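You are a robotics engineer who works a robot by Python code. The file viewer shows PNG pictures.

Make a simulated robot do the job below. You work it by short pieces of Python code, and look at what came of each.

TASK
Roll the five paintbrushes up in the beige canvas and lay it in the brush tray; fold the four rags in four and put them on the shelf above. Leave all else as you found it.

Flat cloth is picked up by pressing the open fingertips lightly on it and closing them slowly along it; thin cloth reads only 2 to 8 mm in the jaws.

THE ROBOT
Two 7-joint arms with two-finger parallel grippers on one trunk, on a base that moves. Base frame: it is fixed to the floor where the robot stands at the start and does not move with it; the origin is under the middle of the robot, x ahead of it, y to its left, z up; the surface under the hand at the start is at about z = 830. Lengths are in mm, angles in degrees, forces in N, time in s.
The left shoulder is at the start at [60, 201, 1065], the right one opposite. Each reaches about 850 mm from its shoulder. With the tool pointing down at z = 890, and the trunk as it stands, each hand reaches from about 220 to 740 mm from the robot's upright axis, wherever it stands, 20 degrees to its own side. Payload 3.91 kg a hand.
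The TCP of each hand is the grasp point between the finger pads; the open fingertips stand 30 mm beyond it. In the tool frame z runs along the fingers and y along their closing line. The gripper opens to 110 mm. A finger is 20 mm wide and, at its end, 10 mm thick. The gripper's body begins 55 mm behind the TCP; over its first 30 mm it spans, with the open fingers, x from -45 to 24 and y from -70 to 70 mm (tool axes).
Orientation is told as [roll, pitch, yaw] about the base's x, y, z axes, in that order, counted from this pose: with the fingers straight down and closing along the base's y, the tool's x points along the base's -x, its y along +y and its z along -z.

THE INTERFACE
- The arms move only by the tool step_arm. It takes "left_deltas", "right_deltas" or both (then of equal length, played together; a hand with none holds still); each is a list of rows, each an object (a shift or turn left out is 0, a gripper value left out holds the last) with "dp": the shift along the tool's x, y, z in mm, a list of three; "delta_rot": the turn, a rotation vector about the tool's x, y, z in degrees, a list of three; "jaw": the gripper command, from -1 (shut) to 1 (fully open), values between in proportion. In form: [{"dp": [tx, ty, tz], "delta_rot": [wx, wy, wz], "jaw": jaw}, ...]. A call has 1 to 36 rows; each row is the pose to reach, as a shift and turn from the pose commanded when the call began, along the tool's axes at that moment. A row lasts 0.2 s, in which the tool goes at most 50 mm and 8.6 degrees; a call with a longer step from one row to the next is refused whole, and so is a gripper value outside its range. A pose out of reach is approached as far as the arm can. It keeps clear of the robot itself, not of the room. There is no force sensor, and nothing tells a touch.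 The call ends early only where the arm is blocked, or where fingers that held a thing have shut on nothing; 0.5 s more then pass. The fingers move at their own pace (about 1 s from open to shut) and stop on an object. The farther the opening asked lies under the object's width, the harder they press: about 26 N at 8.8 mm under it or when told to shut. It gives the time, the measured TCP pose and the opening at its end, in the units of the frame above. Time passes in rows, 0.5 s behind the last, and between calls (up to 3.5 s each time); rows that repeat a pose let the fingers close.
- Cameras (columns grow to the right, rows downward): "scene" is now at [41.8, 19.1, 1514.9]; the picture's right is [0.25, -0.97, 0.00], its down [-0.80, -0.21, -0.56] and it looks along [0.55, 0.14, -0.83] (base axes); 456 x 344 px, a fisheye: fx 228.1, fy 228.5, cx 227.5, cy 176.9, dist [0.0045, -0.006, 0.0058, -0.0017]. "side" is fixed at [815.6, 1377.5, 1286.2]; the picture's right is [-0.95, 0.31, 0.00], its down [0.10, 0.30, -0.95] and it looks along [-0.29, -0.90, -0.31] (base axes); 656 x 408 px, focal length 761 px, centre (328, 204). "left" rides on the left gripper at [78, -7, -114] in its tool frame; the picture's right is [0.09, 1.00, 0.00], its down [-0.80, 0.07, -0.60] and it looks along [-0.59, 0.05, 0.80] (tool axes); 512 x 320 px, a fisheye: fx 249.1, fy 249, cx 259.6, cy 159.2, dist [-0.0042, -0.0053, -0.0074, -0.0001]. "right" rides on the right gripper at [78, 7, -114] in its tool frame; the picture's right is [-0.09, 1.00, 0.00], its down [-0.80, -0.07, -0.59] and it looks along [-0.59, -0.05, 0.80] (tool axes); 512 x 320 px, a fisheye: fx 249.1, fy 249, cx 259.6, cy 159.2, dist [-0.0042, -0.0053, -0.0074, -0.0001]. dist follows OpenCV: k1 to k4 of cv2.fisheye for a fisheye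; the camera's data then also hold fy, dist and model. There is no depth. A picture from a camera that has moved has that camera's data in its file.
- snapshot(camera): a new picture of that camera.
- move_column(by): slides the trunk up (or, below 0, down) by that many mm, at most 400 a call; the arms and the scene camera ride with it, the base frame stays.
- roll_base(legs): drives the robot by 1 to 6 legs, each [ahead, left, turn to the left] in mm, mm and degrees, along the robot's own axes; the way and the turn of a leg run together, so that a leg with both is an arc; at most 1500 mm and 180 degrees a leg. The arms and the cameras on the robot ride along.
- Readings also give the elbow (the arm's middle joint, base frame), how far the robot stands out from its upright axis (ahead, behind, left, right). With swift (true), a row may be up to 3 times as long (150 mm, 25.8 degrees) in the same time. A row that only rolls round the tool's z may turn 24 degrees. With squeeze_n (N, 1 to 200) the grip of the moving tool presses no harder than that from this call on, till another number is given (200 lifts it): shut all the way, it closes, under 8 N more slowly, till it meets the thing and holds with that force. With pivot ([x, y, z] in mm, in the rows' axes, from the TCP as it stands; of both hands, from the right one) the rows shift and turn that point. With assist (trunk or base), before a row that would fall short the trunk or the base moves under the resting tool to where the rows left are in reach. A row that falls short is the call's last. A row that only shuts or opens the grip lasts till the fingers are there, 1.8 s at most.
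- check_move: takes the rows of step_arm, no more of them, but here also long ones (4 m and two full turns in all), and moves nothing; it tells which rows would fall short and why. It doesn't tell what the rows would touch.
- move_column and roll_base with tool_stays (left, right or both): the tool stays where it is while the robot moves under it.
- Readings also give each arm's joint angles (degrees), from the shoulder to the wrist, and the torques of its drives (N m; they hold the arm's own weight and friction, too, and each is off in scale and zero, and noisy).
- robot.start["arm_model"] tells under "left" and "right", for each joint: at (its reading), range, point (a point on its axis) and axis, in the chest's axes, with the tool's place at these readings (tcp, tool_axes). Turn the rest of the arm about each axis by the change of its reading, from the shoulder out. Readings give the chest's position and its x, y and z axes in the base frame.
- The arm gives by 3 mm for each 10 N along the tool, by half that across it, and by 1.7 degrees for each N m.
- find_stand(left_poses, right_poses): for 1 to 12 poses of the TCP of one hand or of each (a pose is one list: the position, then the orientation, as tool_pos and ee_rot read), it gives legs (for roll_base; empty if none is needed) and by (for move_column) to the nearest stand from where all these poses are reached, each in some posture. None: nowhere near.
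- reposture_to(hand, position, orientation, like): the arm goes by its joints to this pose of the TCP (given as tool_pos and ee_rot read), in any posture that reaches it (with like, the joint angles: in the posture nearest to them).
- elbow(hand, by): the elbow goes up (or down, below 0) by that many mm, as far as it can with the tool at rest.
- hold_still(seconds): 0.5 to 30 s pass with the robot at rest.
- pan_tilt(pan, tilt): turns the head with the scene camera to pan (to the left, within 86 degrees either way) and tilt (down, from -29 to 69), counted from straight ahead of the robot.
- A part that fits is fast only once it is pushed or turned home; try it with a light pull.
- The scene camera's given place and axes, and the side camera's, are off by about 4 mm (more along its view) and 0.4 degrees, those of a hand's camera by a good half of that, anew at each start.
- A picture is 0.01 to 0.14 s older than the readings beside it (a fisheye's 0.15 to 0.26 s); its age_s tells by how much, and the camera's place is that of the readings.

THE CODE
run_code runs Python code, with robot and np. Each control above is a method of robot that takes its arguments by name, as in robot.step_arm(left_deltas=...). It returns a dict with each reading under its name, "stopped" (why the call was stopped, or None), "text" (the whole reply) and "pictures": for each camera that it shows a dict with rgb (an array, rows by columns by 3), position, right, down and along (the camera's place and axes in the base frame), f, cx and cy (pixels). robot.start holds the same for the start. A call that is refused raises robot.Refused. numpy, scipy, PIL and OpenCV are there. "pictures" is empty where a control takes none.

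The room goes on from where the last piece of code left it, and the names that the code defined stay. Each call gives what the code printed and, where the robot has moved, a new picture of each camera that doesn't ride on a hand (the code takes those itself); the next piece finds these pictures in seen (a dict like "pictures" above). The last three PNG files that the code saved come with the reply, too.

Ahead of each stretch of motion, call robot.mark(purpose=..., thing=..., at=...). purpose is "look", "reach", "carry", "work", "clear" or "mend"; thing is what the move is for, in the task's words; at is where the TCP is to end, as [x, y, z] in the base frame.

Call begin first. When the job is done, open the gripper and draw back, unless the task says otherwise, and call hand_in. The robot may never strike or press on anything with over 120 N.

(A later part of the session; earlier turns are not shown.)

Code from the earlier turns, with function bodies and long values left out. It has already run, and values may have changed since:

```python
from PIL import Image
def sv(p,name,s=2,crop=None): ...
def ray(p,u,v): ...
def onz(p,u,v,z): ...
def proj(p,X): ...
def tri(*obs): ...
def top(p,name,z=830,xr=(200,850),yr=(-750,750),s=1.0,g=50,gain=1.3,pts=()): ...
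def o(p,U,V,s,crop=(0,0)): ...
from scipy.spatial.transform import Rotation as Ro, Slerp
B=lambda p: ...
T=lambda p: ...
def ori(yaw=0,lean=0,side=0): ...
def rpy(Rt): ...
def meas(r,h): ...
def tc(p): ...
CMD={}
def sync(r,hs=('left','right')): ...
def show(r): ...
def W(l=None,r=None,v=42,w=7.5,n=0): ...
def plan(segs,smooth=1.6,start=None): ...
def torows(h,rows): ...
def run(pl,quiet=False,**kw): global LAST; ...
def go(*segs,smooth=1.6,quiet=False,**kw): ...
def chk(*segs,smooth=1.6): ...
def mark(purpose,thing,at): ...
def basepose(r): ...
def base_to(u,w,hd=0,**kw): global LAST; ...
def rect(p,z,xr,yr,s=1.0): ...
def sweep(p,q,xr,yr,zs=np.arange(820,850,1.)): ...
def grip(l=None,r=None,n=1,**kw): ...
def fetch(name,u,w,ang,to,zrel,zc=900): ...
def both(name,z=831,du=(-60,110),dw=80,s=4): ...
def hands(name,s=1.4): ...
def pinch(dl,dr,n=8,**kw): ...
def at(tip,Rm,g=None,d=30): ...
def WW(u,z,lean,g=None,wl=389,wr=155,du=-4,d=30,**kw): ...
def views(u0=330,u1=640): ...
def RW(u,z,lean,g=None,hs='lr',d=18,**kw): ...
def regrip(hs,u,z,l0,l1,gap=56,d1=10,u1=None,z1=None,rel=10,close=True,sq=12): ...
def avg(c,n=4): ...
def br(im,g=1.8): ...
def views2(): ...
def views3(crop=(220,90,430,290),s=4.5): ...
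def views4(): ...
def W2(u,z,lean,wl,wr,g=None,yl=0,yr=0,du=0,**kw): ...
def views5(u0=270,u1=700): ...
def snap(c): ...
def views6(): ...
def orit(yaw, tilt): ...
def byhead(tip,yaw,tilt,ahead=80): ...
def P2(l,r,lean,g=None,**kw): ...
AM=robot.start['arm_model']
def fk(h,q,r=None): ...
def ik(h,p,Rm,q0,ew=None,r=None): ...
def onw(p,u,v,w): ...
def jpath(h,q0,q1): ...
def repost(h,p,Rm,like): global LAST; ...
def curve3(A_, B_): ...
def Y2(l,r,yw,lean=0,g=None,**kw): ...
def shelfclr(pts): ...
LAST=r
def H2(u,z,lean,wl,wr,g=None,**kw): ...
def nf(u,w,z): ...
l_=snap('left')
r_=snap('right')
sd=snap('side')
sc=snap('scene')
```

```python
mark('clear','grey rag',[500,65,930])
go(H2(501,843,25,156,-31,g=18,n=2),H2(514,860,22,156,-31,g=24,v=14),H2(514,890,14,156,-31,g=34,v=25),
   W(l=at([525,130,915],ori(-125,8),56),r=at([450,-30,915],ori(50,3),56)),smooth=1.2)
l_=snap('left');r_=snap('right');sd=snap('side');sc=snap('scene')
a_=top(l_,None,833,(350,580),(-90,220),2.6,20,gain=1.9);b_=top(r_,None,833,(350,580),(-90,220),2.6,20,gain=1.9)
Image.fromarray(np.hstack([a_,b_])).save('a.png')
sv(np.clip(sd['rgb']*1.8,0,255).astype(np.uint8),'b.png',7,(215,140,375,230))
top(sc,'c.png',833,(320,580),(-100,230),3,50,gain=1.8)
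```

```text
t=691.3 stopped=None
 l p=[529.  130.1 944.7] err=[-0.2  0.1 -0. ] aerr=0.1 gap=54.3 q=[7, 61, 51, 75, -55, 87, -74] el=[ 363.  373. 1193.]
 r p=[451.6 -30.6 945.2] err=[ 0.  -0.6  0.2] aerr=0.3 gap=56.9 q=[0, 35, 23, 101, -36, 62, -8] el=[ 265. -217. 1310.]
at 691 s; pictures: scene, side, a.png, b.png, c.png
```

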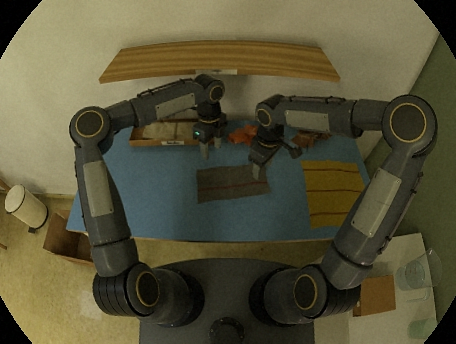

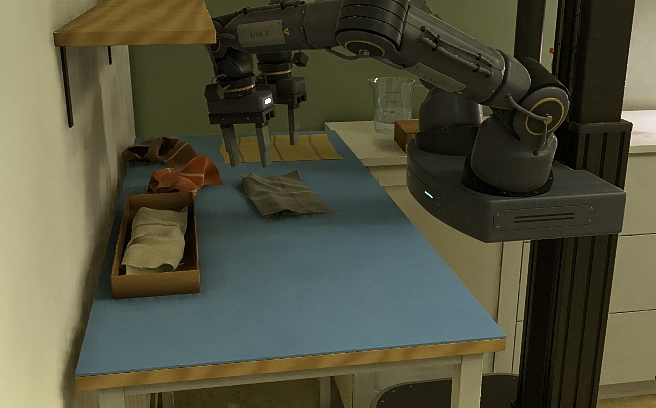

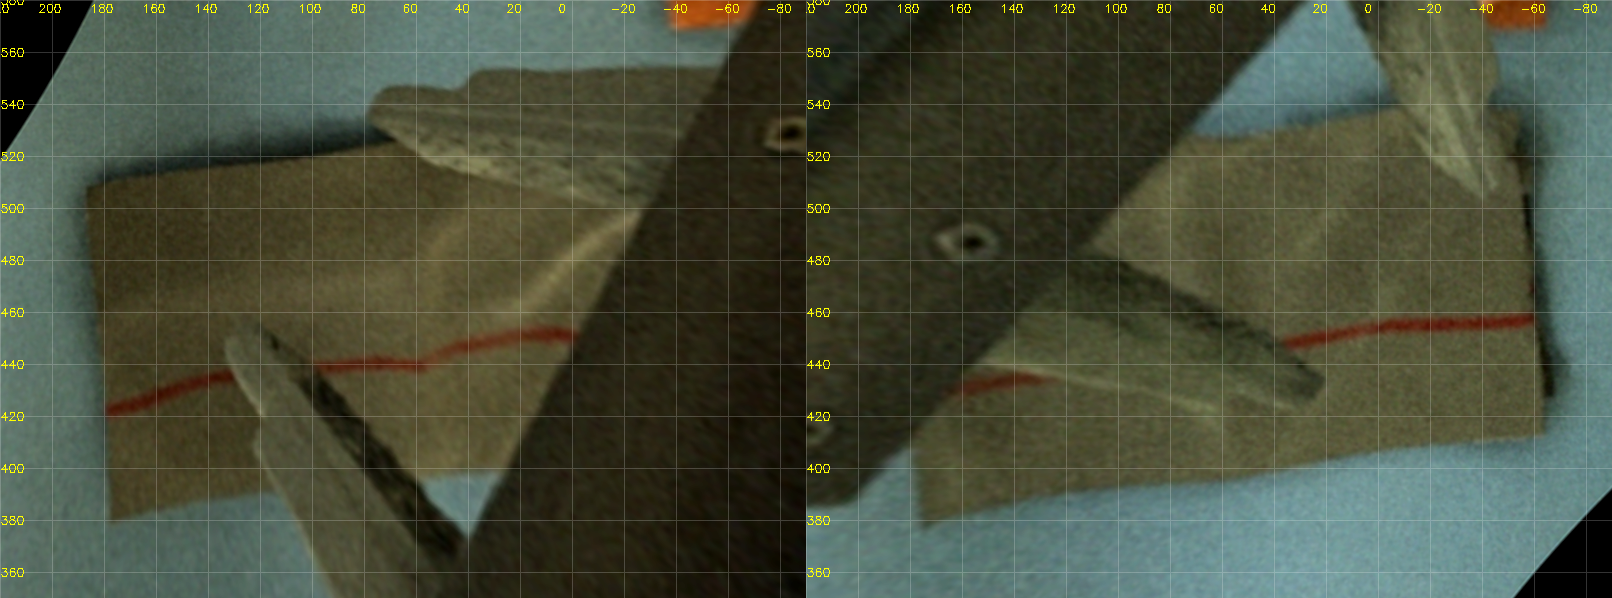

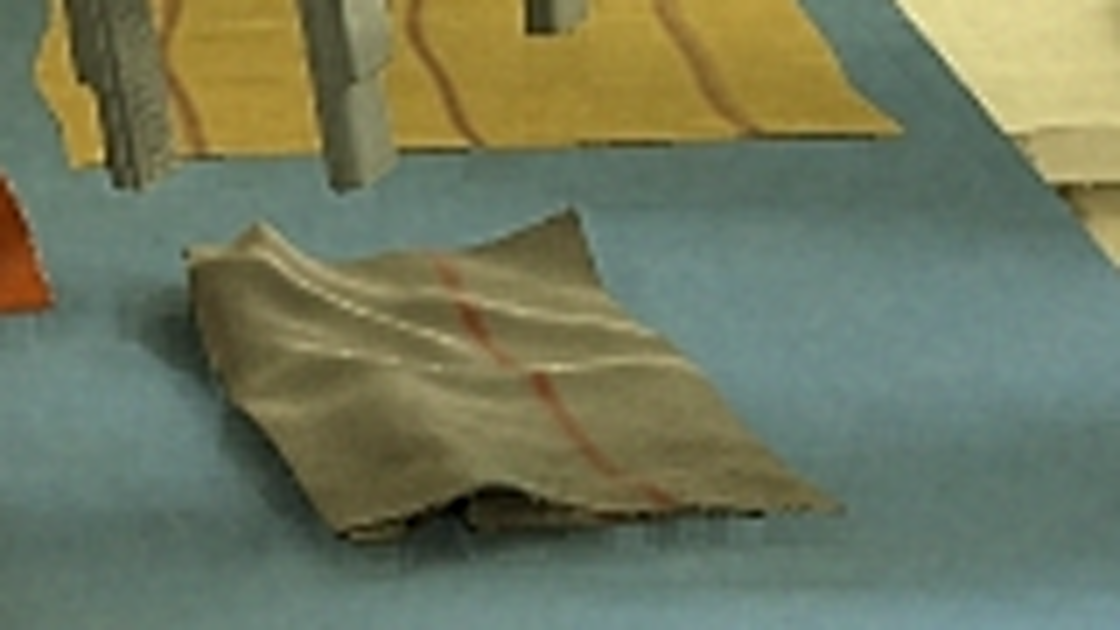

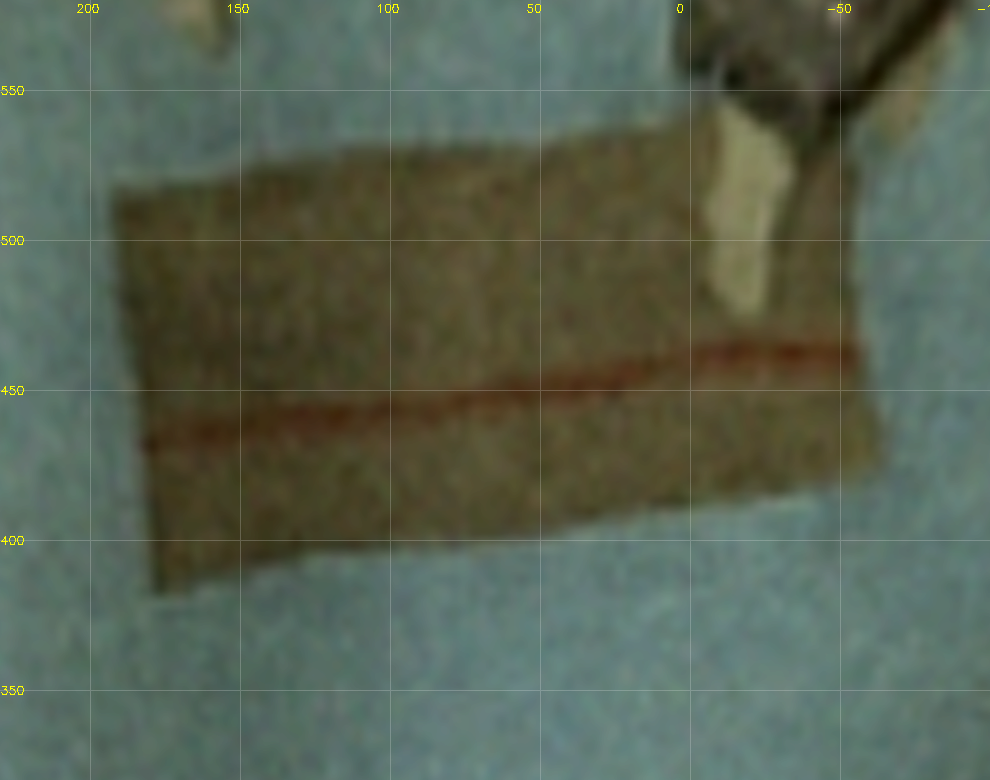

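```python
def pair(c,z,th,d,lean=0,spl=10,g=None,dz=0,**kw):
    """hands back to back on a line through c; th=0: left hand on the wall side, th=90: left hand on the left. lean about the table's w axis"""
    e=np.array([np.cos(np.radians(th)),np.sin(np.radians(th)),0]);Rz=Ro.from_euler('z',th,degrees=True).as_matrix();Ry=Ro.from_euler('y',lean,degrees=True).as_matrix()
    c=np.array([c[0],c[1],z],float)
    return W(l=at(c+Ry@e*d/2+[0,0,dz/2],Ry@Rz@ori(-180,spl),g),r=at(c-Ry@e*d/2-[0,0,dz/2],Ry@Rz@ori(0,-spl),g),**kw)
s1=[W(l=at([522,85,885],Ro.from_euler('z',5.5,degrees=True).as_matrix()@ori(-165,10),56),r=at([415,35,885],Ro.from_euler('z',5.5,degrees=True).as_matrix()@ori(12,-10),56)),pair((468,61.5),855,5.5,93,g=56),pair((468,61.5),832,5.5,93,g=56)]
chk(*s1)
s2=[pair((455,62),900,10,95),pair((430,70),975,25,95),pair((410,80),1020,90,95)]
chk(*s1,*s2)
def sim(segs,smooth=1.6,every=1):
    pl=plan(segs,smooth);q={h:np.array(LAST[h+'_joint angles'],float) for h in pl}
    for i in range(0,len(next(iter(pl.values()))),every):
        s='%2d'%i
        for h in pl:
            q[h],e,pts=ik(h,pl[h][i][0],pl[h][i][1],q[h]);s+=' | %s tcp%s q=%s e=%.0f el=%s sh=%.0f'%(h[0],pl[h][i][0].round().astype(int).tolist(),q[h].round().astype(int).tolist(),e,pts[3].round().astype(int).tolist(),shelfclr(pts))
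        print(s)
sim(s1+s2,every=2);print(AM['left']['range'])
```

```text
9 rows: every row is in reach
22 rows: every row is in reach
 0 | l tcp[529, 127, 943] q=[7, 62, 51, 74, -56, 87, -76] e=0 el=[367, 370, 1189] sh=46 | r tcp[449, -26, 943] q=[-1, 35, 23, 102, -36, 60, -4] e=0 el=[267, -214, 1310] sh=140
 2 | l tcp[528, 110, 931] q=[6, 65, 53, 73, -57, 87, -88] e=0 el=[376, 361, 1175] sh=54 | r tcp[433, -1, 931] q=[-7, 34, 19, 109, -38, 51, 15] e=0 el=[260, -197, 1321] sh=175
 4 | l tcp[527, 92, 919] q=[5, 68, 54, 71, -59, 88, -100] e=0 el=[384, 349, 1160] sh=63 | r tcp[416, 25, 919] q=[-16, 34, 13, 114, -44, 42, 39] e=0 el=[254, -169, 1331] sh=214
 6 | l tcp[522, 73, 895] q=[4, 72, 55, 71, -61, 86, -112] e=0 el=[392, 338, 1141] sh=86 | r tcp[414, 48, 895] q=[-24, 39, 7, 115, -47, 37, 58] e=0 el=[265, -133, 1327] sh=229
 8 | l tcp[515, 68, 889] q=[4, 72, 55, 73, -62, 85, -114] e=0 el=[393, 338, 1138] sh=95 | r tcp[411, 55, 889] q=[-25, 40, 6, 115, -47, 36, 62] e=0 el=[268, -125, 1325] sh=234
10 | l tcp[494, 81, 964] q=[5, 63, 59, 77, -55, 89, -104] e=0 el=[372, 360, 1184] sh=67 | r tcp[394, 51, 964] q=[-22, 28, 15, 115, -38, 46, 45] e=0 el=[220, -169, 1351] sh=235
12 | l tcp[471, 96, 1009] q=[8, 55, 61, 83, -49, 88, -89] e=0 el=[345, 384, 1220] sh=94 | r tcp[385, 46, 1009] q=[-17, 22, 21, 113, -32, 53, 25] e=0 el=[192, -194, 1358] sh=240
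14 | l tcp[456, 105, 1019] q=[10, 50, 60, 88, -46, 84, -75] e=0 el=[325, 400, 1240] sh=116 | r tcp[391, 41, 1019] q=[-12, 21, 24, 111, -29, 55, 7] e=0 el=[192, -205, 1355] sh=230
16 | l tcp[441, 114, 1029] q=[13, 44, 60, 93, -43, 80, -62] e=0 el=[301, 412, 1261] sh=140 | r tcp[397, 37, 1029] q=[-8, 21, 28, 109, -27, 57, -11] e=0 el=[194, -214, 1352] sh=218
18 | l tcp[426, 123, 1039] q=[14, 38, 59, 97, -40, 76, -49] e=0 el=[274, 421, 1283] sh=165 | r tcp[403, 32, 1039] q=[-4, 22, 31, 106, -25, 61, -28] e=0 el=[199, -221, 1347] sh=206
20 | l tcp[412, 131, 1048] q=[15, 32, 58, 101, -36, 72, -37] e=0 el=[245, 424, 1303] sh=189 | r tcp[409, 28, 1048] q=[-1, 23, 34, 103, -24, 65, -43] e=0 el=[206, -227, 1342] sh=195
[[-129.0, 129.0], [-84.0, 118.0], [-147.0, 147.0], [2.0, 152.0], [-164.0, 164.0], [-115.0, 115.0], [-172.0, 172.0]]
at 691 s; pictures: scene, side
```

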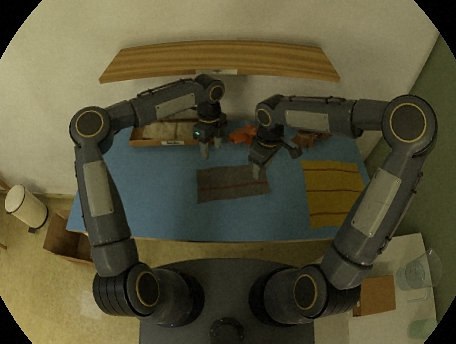

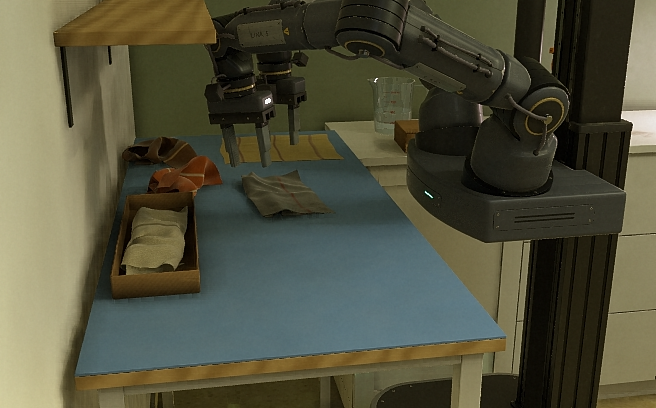

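```python
mark('reach','grey rag',[468,62,861])
go(*s1[:2])
l_=snap('left');r_=snap('right');sd=snap('side');sc=snap('scene')
a_=top(l_,None,833,(350,580),(-90,220),2.6,20,gain=2.2,pts=[CMD['left'][0]]);b_=top(r_,None,833,(350,580),(-90,220),2.6,20,gain=2.2,pts=[CMD['right'][0]])
Image.fromarray(np.hstack([a_,b_])).save('a.png')
sv(np.clip(sd['rgb']*1.8,0,255).astype(np.uint8),'b.png',4,(180,20,400,230))
sv(np.clip(np.hstack([l_['rgb'],r_['rgb']])*1.9,0,255).astype(np.uint8),'c.png',1.6)
```

```text
t=693.6 stopped=None
 l p=[518.5  66.3 885.2] err=[-1.  -0.2  0.7] aerr=0.1 gap=54.3 q=[4, 73, 56, 72, -63, 86, -116] el=[ 393.  335. 1133.]
 r p=[416.4  56.8 885.3] err=[-0.1  0.2  0.8] aerr=0.1 gap=56.9 q=[-25, 40, 6, 114, -47, 36, 63] el=[ 269. -120. 1323.]
at 694 s; pictures: scene, side, a.png, b.png, c.png
```

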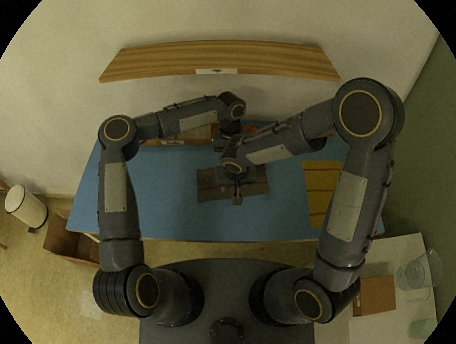

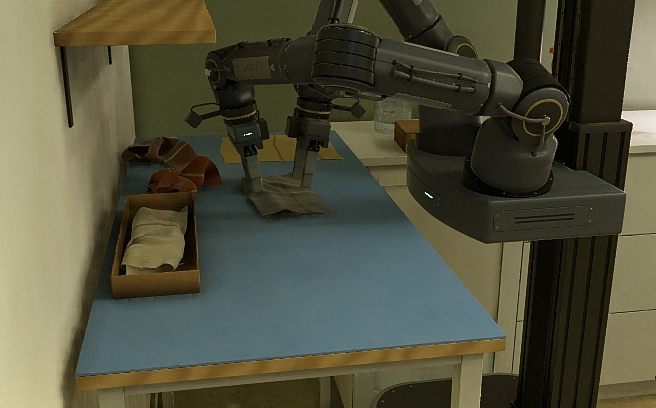

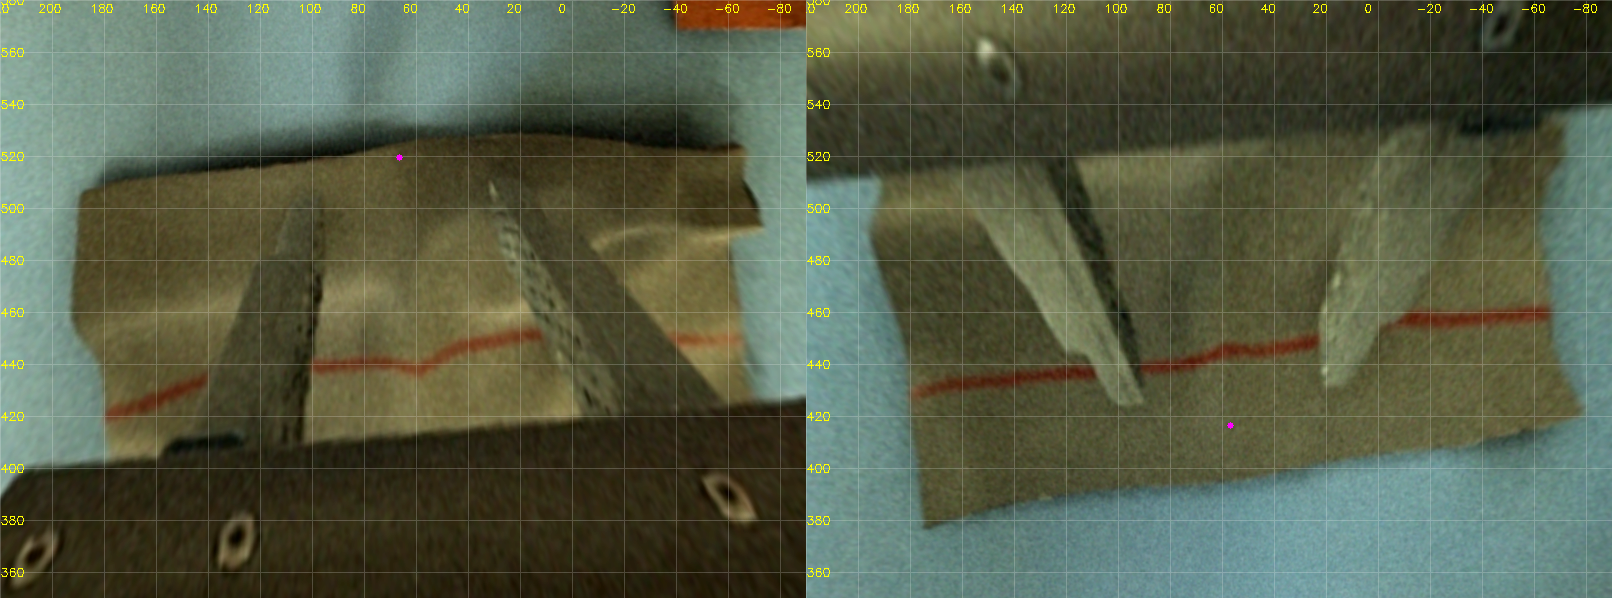

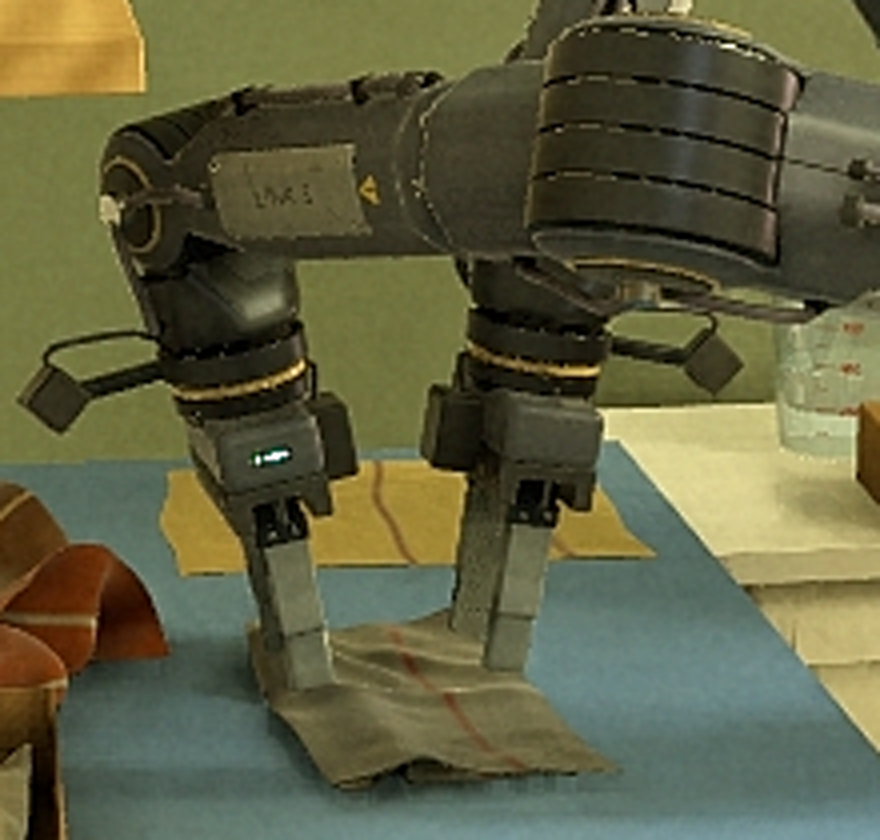

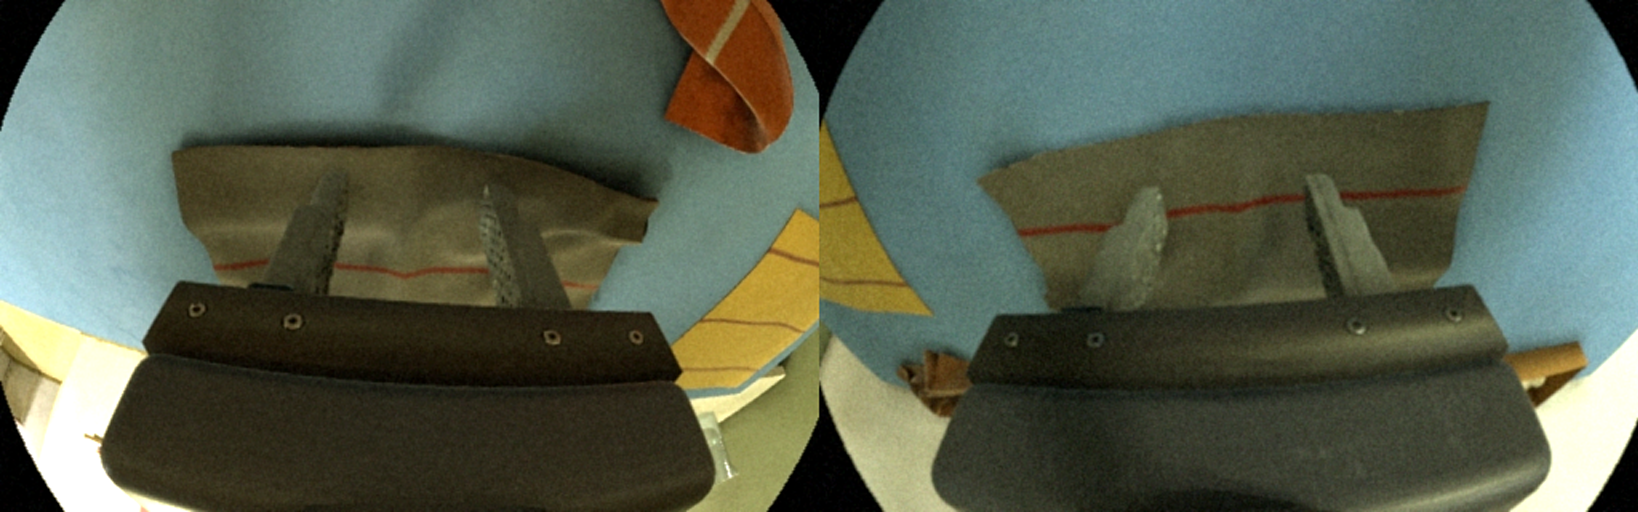

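```python
mark('work','grey rag',[464,61,861])
go(pair((464,61),832,5.5,96,g=56,v=14),smooth=1.0)
pinch([-1,0,0],[1,0,0],n=10)
l_=snap('left');r_=snap('right');sd=snap('side');sc=snap('scene')
sv(np.clip(sd['rgb']*1.8,0,255).astype(np.uint8),'b.png',7,(215,140,375,230))
sv(np.clip(np.hstack([l_['rgb'][40:210,90:430],r_['rgb'][40:210,90:430]])*2.2,0,255).astype(np.uint8),'c.png',2.5)
top(sc,'a.png',833,(320,580),(-100,230),3,50,gain=1.8)
```

```text
t=695.1 stopped=None
 l p=[516.7  66.7 862.9] err=[-0.2  0.6  1.4] aerr=0.1 gap=54.3 q=[4, 75, 54, 72, -64, 84, -116] el=[ 396.  336. 1123.]
 r p=[410.7  56.3 863.6] err=[-0.3  0.4  2.1] aerr=0.1 gap=53.0 q=[-27, 43, 3, 115, -50, 32, 67] el=[ 277. -107. 1317.]
t=709.7 stopped=None
 l p=[516.1  66.4 863. ] err=[0.1 0.3 1.5] aerr=0.2 gap=3.4 q=[4, 75, 54, 72, -64, 84, -116] el=[ 396.  336. 1124.]
 r p=[411.8  56.3 863.7] err=[-0.2  0.4  2.2] aerr=0.3 gap=5.7 q=[-25, 44, 5, 115, -51, 32, 68] el=[ 282. -112. 1315.]
at 710 s; pictures: scene, side, b.png, c.png, a.png
```

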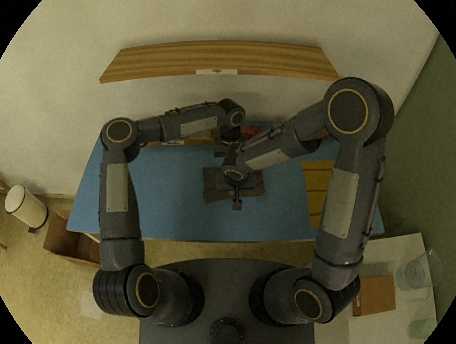

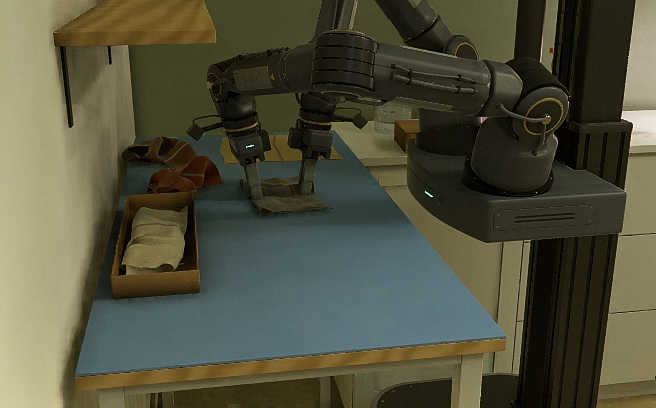

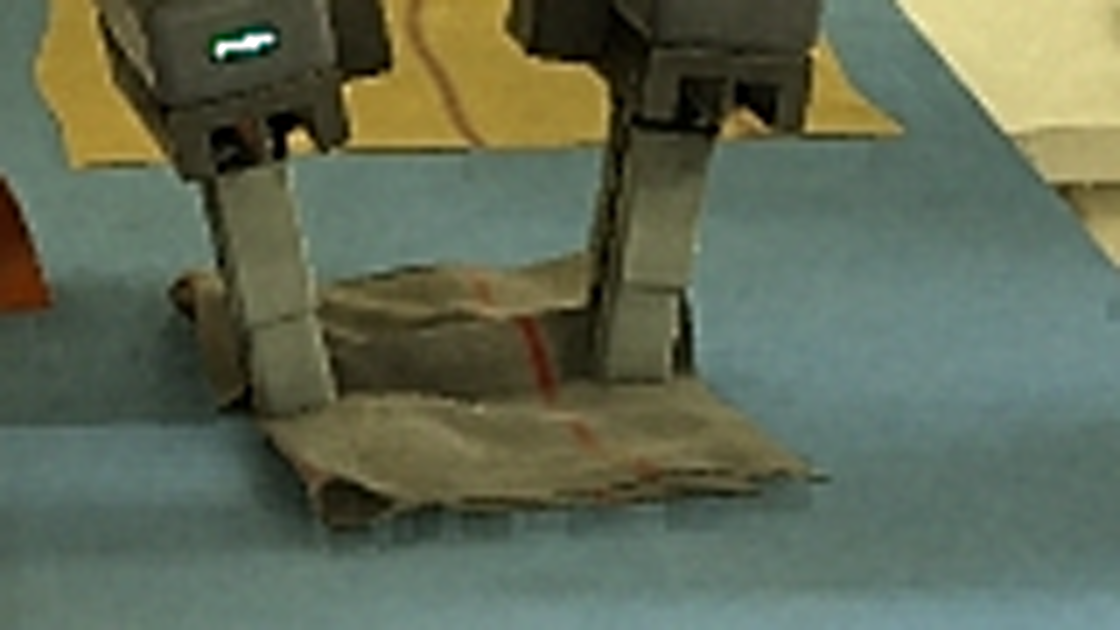

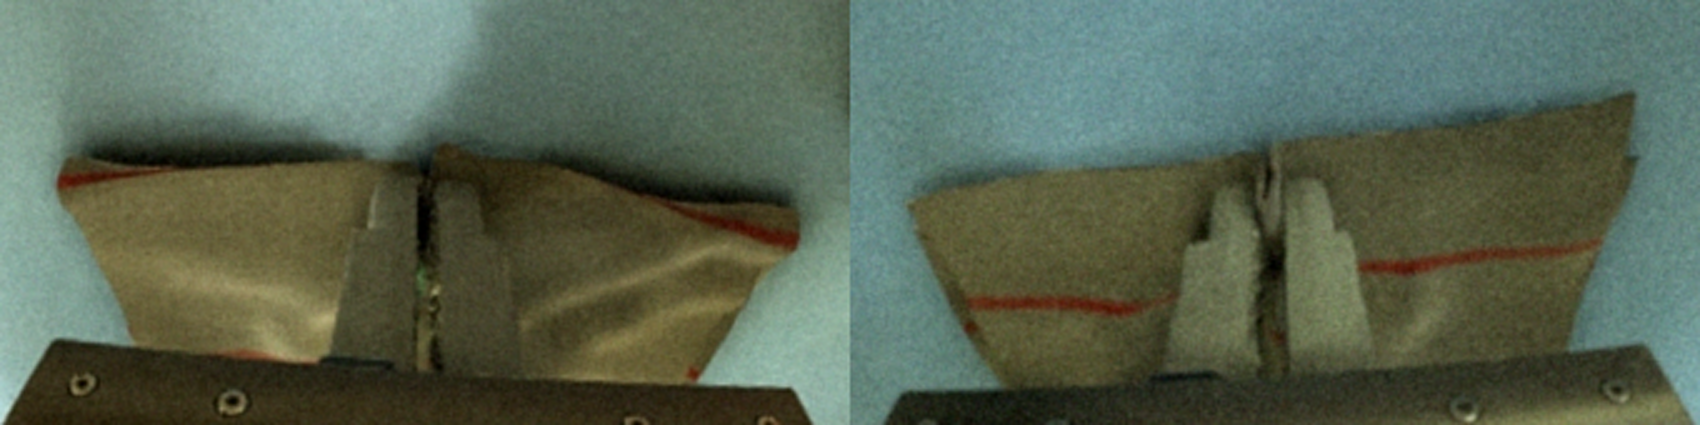

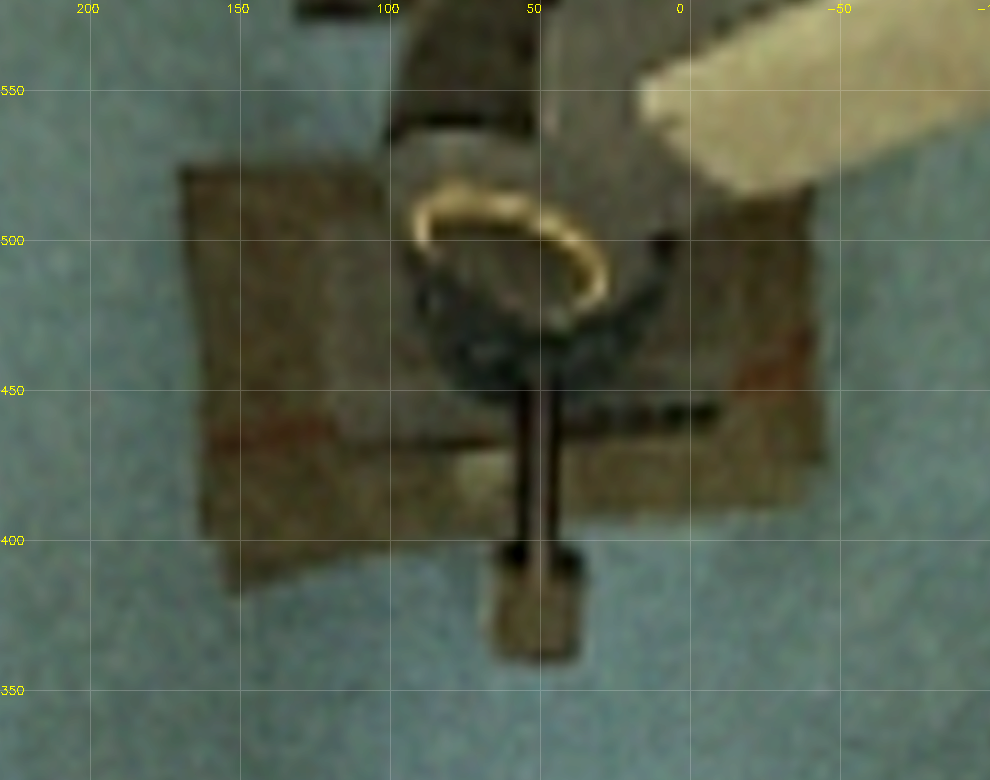

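```python
mark('work','grey rag',[458,62,912])
go(pair((464,61),840,5.5,94,g=0,v=5),pair((458,62),882,8,94,g=0,v=14),smooth=1.0)
l_=snap('left');r_=snap('right');sd=snap('side');sc=snap('scene')
sv(np.clip(sd['rgb']*1.8,0,255).astype(np.uint8),'b.png',7,(215,130,375,230))
sv(np.clip(np.hstack([l_['rgb'][40:210,90:430],r_['rgb'][40:210,90:430]])*2.2,0,255).astype(np.uint8),'c.png',2.5)
top(sc,'a.png',833,(320,580),(-100,230),3,50,gain=1.8)
```

```text
t=711.6 stopped=None
 l p=[509.3  69.3 912.1] err=[-0.4  0.   0.6] aerr=0.2 gap=3.4 q=[4, 70, 57, 74, -61, 87, -113] el=[ 387.  344. 1150.]
 r p=[405.8  54.7 912.2] err=[-0.5 -0.1  0.7] aerr=0.2 gap=3.6 q=[-23, 36, 10, 115, -45, 39, 60] el=[ 253. -141. 1335.]
at 712 s; pictures: scene, side, b.png, c.png, a.png
```

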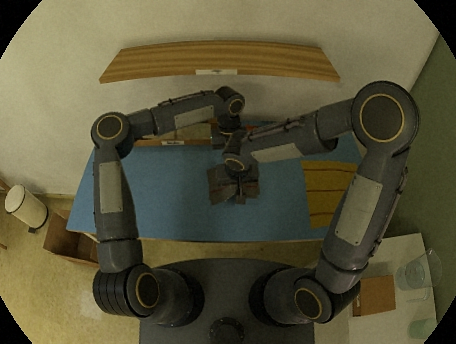

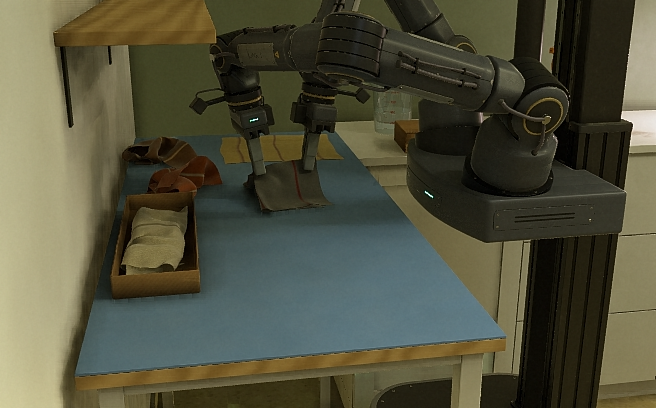

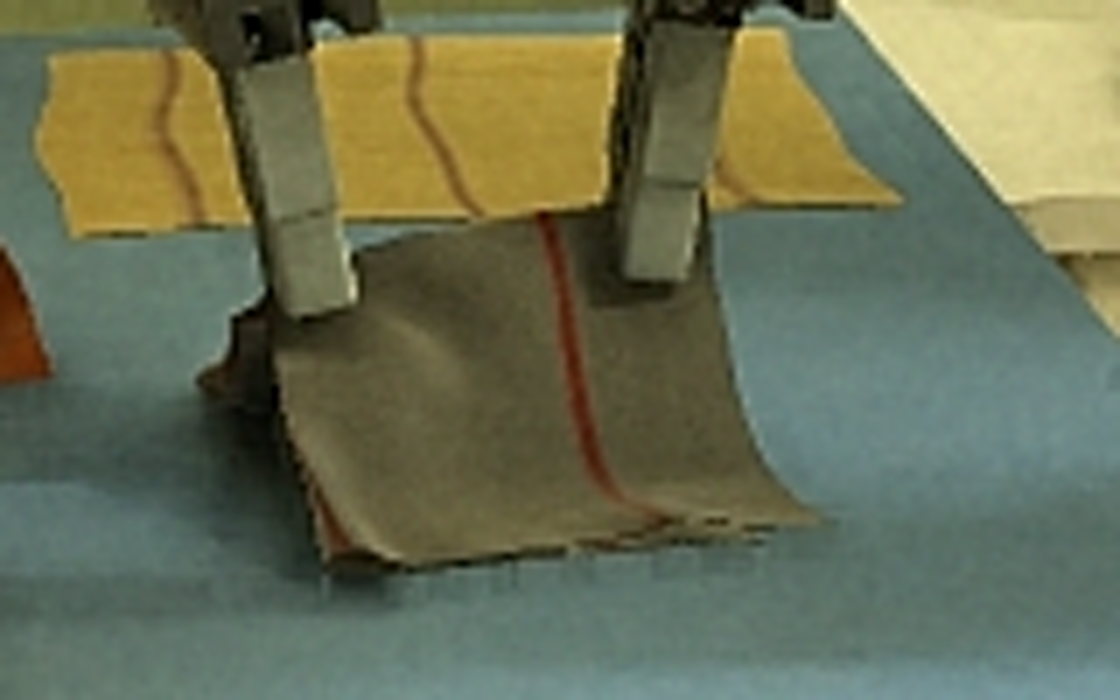

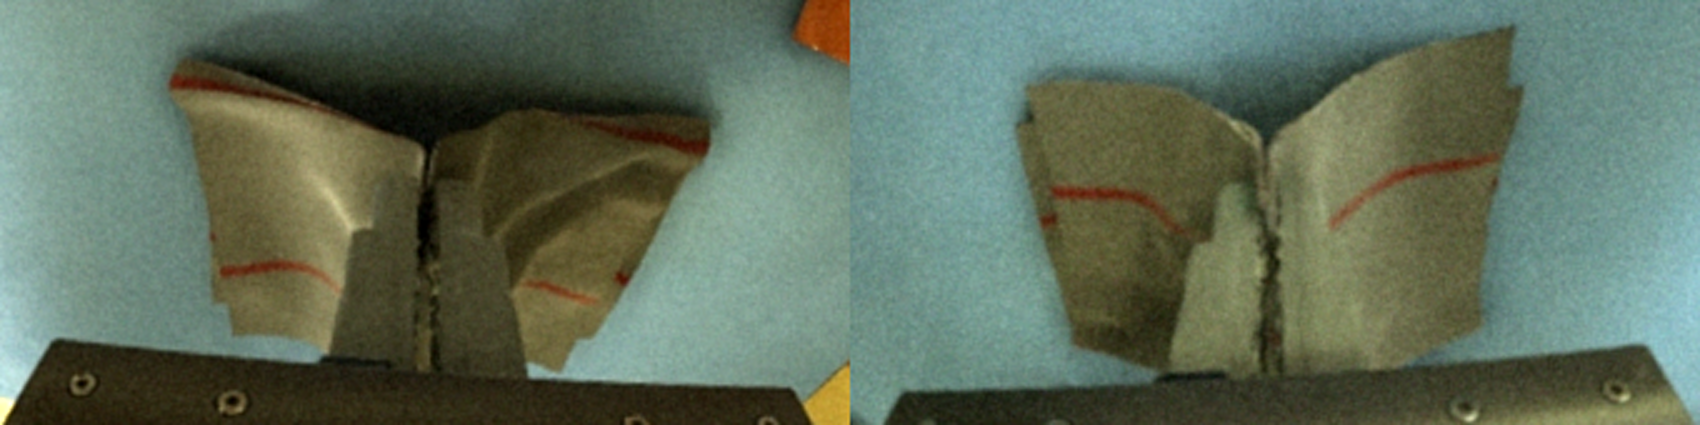

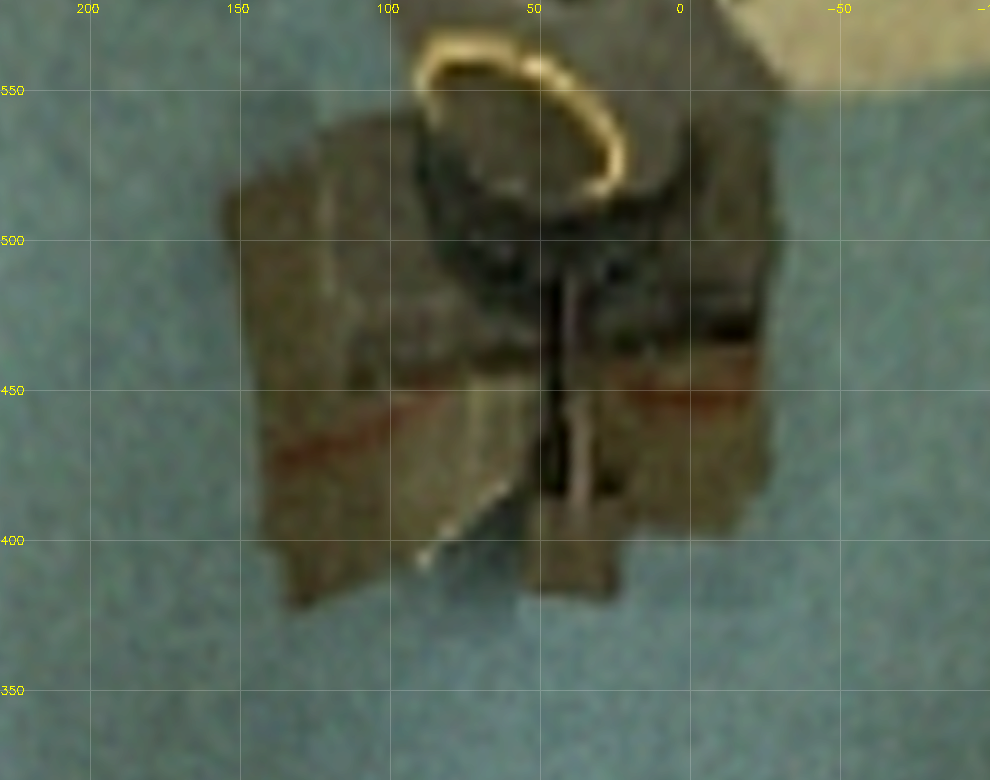

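```python
up=[pair((440,65),960,20,94,g=0,v=30),pair((415,65),1060,70,94,lean=-8,g=0,v=35),pair((440,58),1200,90,94,lean=-35,g=0,v=40),pair((510,55),1310,90,94,lean=-55,g=0,v=40),pair((600,55),1325,90,94,lean=-62,g=0,v=35)]
lay=[pair((728,55),1312,90,94,lean=-65,g=0,v=30),pair((722,55),1285,90,94,lean=-65,g=0,v=18),pair((680,55),1225,90,94,lean=-60,g=0,v=18),pair((652,55),1204,90,94,lean=-55,g=0,v=14)]
chk(*up,*lay);sim(up+lay,every=2)
```

```text
34 rows: every row is in reach
 0 | l tcp[507, 71, 920] q=[4, 69, 57, 74, -60, 88, -111] e=0 el=[387, 345, 1154] sh=74 | r tcp[405, 54, 920] q=[-23, 35, 11, 115, -44, 41, 58] e=0 el=[251, -146, 1336] sh=231
 2 | l tcp[494, 80, 972] q=[5, 63, 60, 77, -55, 90, -103] e=0 el=[371, 360, 1186] sh=67 | r tcp[394, 49, 972] q=[-20, 27, 17, 115, -38, 48, 44] e=0 el=[218, -176, 1351] sh=234
 4 | l tcp[477, 89, 1010] q=[7, 56, 62, 82, -51, 88, -90] e=0 el=[349, 380, 1217] sh=94 | r tcp[391, 41, 1009] q=[-16, 22, 22, 114, -34, 52, 27] e=0 el=[192, -196, 1358] sh=240
 6 | l tcp[459, 98, 1040] q=[10, 48, 63, 88, -48, 84, -75] e=0 el=[320, 399, 1247] sh=133 | r tcp[392, 32, 1037] q=[-12, 18, 25, 112, -31, 55, 9] e=0 el=[172, -212, 1361] sh=245
 8 | l tcp[442, 107, 1069] q=[12, 40, 64, 92, -44, 80, -61] e=0 el=[285, 412, 1278] sh=175 | r tcp[393, 23, 1065] q=[-8, 14, 28, 111, -27, 58, -11] e=0 el=[152, -223, 1363] sh=252
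10 | l tcp[428, 113, 1106] q=[13, 31, 65, 96, -42, 77, -49] e=0 el=[243, 418, 1308] sh=224 | r tcp[397, 15, 1101] q=[-6, 10, 30, 108, -25, 61, -27] e=0 el=[129, -230, 1366] sh=268
12 | l tcp[426, 112, 1163] q=[14, 21, 67, 97, -43, 72, -41] e=0 el=[190, 417, 1337] sh=288 | r tcp[409, 10, 1161] q=[-7, 5, 32, 104, -29, 62, -36] e=0 el=[100, -234, 1368] sh=309
14 | l tcp[427, 110, 1222] q=[12, 13, 68, 96, -47, 69, -33] e=0 el=[148, 409, 1354] sh=343 | r tcp[425, 6, 1221] q=[-8, 1, 33, 99, -32, 61, -46] e=0 el=[78, -237, 1368] sh=345
16 | l tcp[461, 108, 1287] q=[7, 14, 66, 89, -58, 68, -33] e=0 el=[154, 403, 1356] sh=364 | r tcp[461, 4, 1287] q=[-9, 2, 33, 92, -40, 58, -48] e=0 el=[84, -236, 1369] sh=364
18 | l tcp[513, 107, 1331] q=[2, 19, 62, 81, -69, 66, -35] e=0 el=[182, 394, 1350] sh=353 | r tcp[513, 3, 1331] q=[-10, 7, 33, 84, -49, 53, -48] e=0 el=[112, -230, 1368] sh=353
20 | l tcp[579, 107, 1337] q=[-1, 27, 58, 73, -77, 61, -38] e=0 el=[225, 381, 1335] sh=308 | r tcp[579, 3, 1337] q=[-10, 15, 30, 76, -55, 48, -49] e=0 el=[160, -219, 1362] sh=308
22 | l tcp[638, 107, 1332] q=[-4, 35, 55, 64, -81, 59, -43] e=0 el=[264, 364, 1316] sh=268 | r tcp[638, 3, 1332] q=[-10, 24, 29, 67, -58, 46, -52] e=0 el=[207, -205, 1349] sh=268
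24 | l tcp[691, 107, 1323] q=[-7, 42, 54, 53, -84, 56, -48] e=0 el=[298, 342, 1295] sh=232 | r tcp[691, 3, 1323] q=[-10, 32, 29, 57, -59, 44, -57] e=0 el=[251, -189, 1330] sh=233
26 | l tcp[692, 107, 1294] q=[-4, 42, 53, 59, -85, 53, -44] e=0 el=[297, 353, 1293] sh=207 | r tcp[692, 3, 1294] q=[-9, 32, 27, 63, -61, 40, -53] e=0 el=[248, -194, 1330] sh=207
28 | l tcp[673, 107, 1265] q=[-1, 39, 52, 67, -85, 52, -38] e=0 el=[286, 367, 1298] sh=195 | r tcp[673, 3, 1265] q=[-8, 29, 26, 71, -61, 38, -48] e=0 el=[233, -202, 1337] sh=195
30 | l tcp[652, 107, 1239] q=[1, 37, 53, 74, -84, 52, -34] e=0 el=[276, 377, 1302] sh=189 | r tcp[652, 3, 1239] q=[-7, 26, 25, 77, -61, 37, -44] e=0 el=[220, -208, 1342] sh=189
32 | l tcp[631, 107, 1223] q=[2, 36, 53, 78, -81, 54, -33] e=0 el=[269, 383, 1306] sh=195 | r tcp[631, 3, 1223] q=[-7, 24, 26, 81, -59, 39, -45] e=0 el=[209, -212, 1346] sh=195
at 712 s; pictures: scene, side
```

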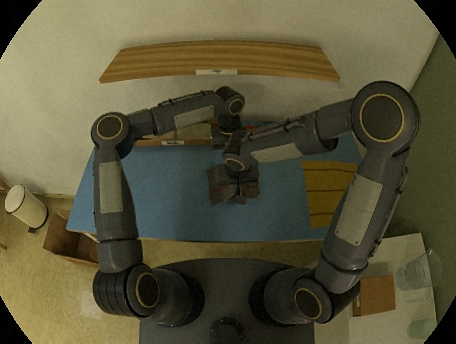

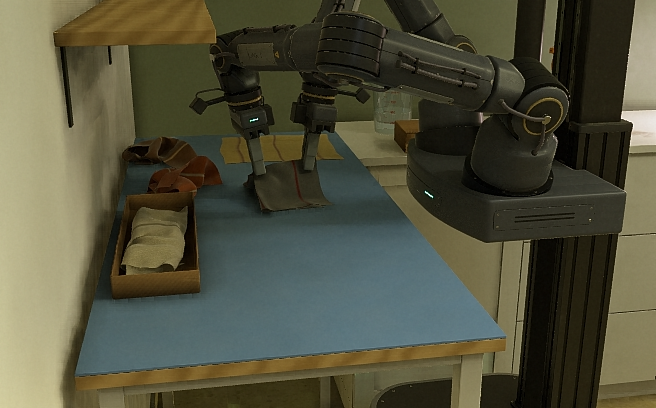

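```python
mark('carry','grey rag',[630,55,1222])
go(*up,pair((690,55),1320,90,94,lean=-64,g=0,v=30))
l_=snap('left');r_=snap('right');sd=snap('side');sc=snap('scene')
sv(np.clip(sd['rgb']*1.5,0,255).astype(np.uint8),'b.png',5,(40,0,260,70))
sv(np.clip(np.hstack([l_['rgb'],r_['rgb']])*1.3,0,255).astype(np.uint8),'c.png',1.6)
sv(np.clip(sc['rgb']*1.3,0,255).astype(np.uint8),'a.png',6,(140,0,320,110))
```

```text
t=717.2 stopped=None
 l p=[ 662.5  106.8 1333.4] err=[-0.9 -0.4  0.4] aerr=0.1 gap=3.1 q=[-6, 39, 56, 57, -83, 59, -46] el=[ 280.  353. 1305.]
 r p=[ 662.7    3.6 1333.3] err=[-0.7  0.8  0.3] aerr=0.3 gap=3.6 q=[-10, 28, 30, 61, -58, 46, -55] el=[ 227. -197. 1340.]
at 718 s; pictures: scene, side, b.png, c.png, a.png
```

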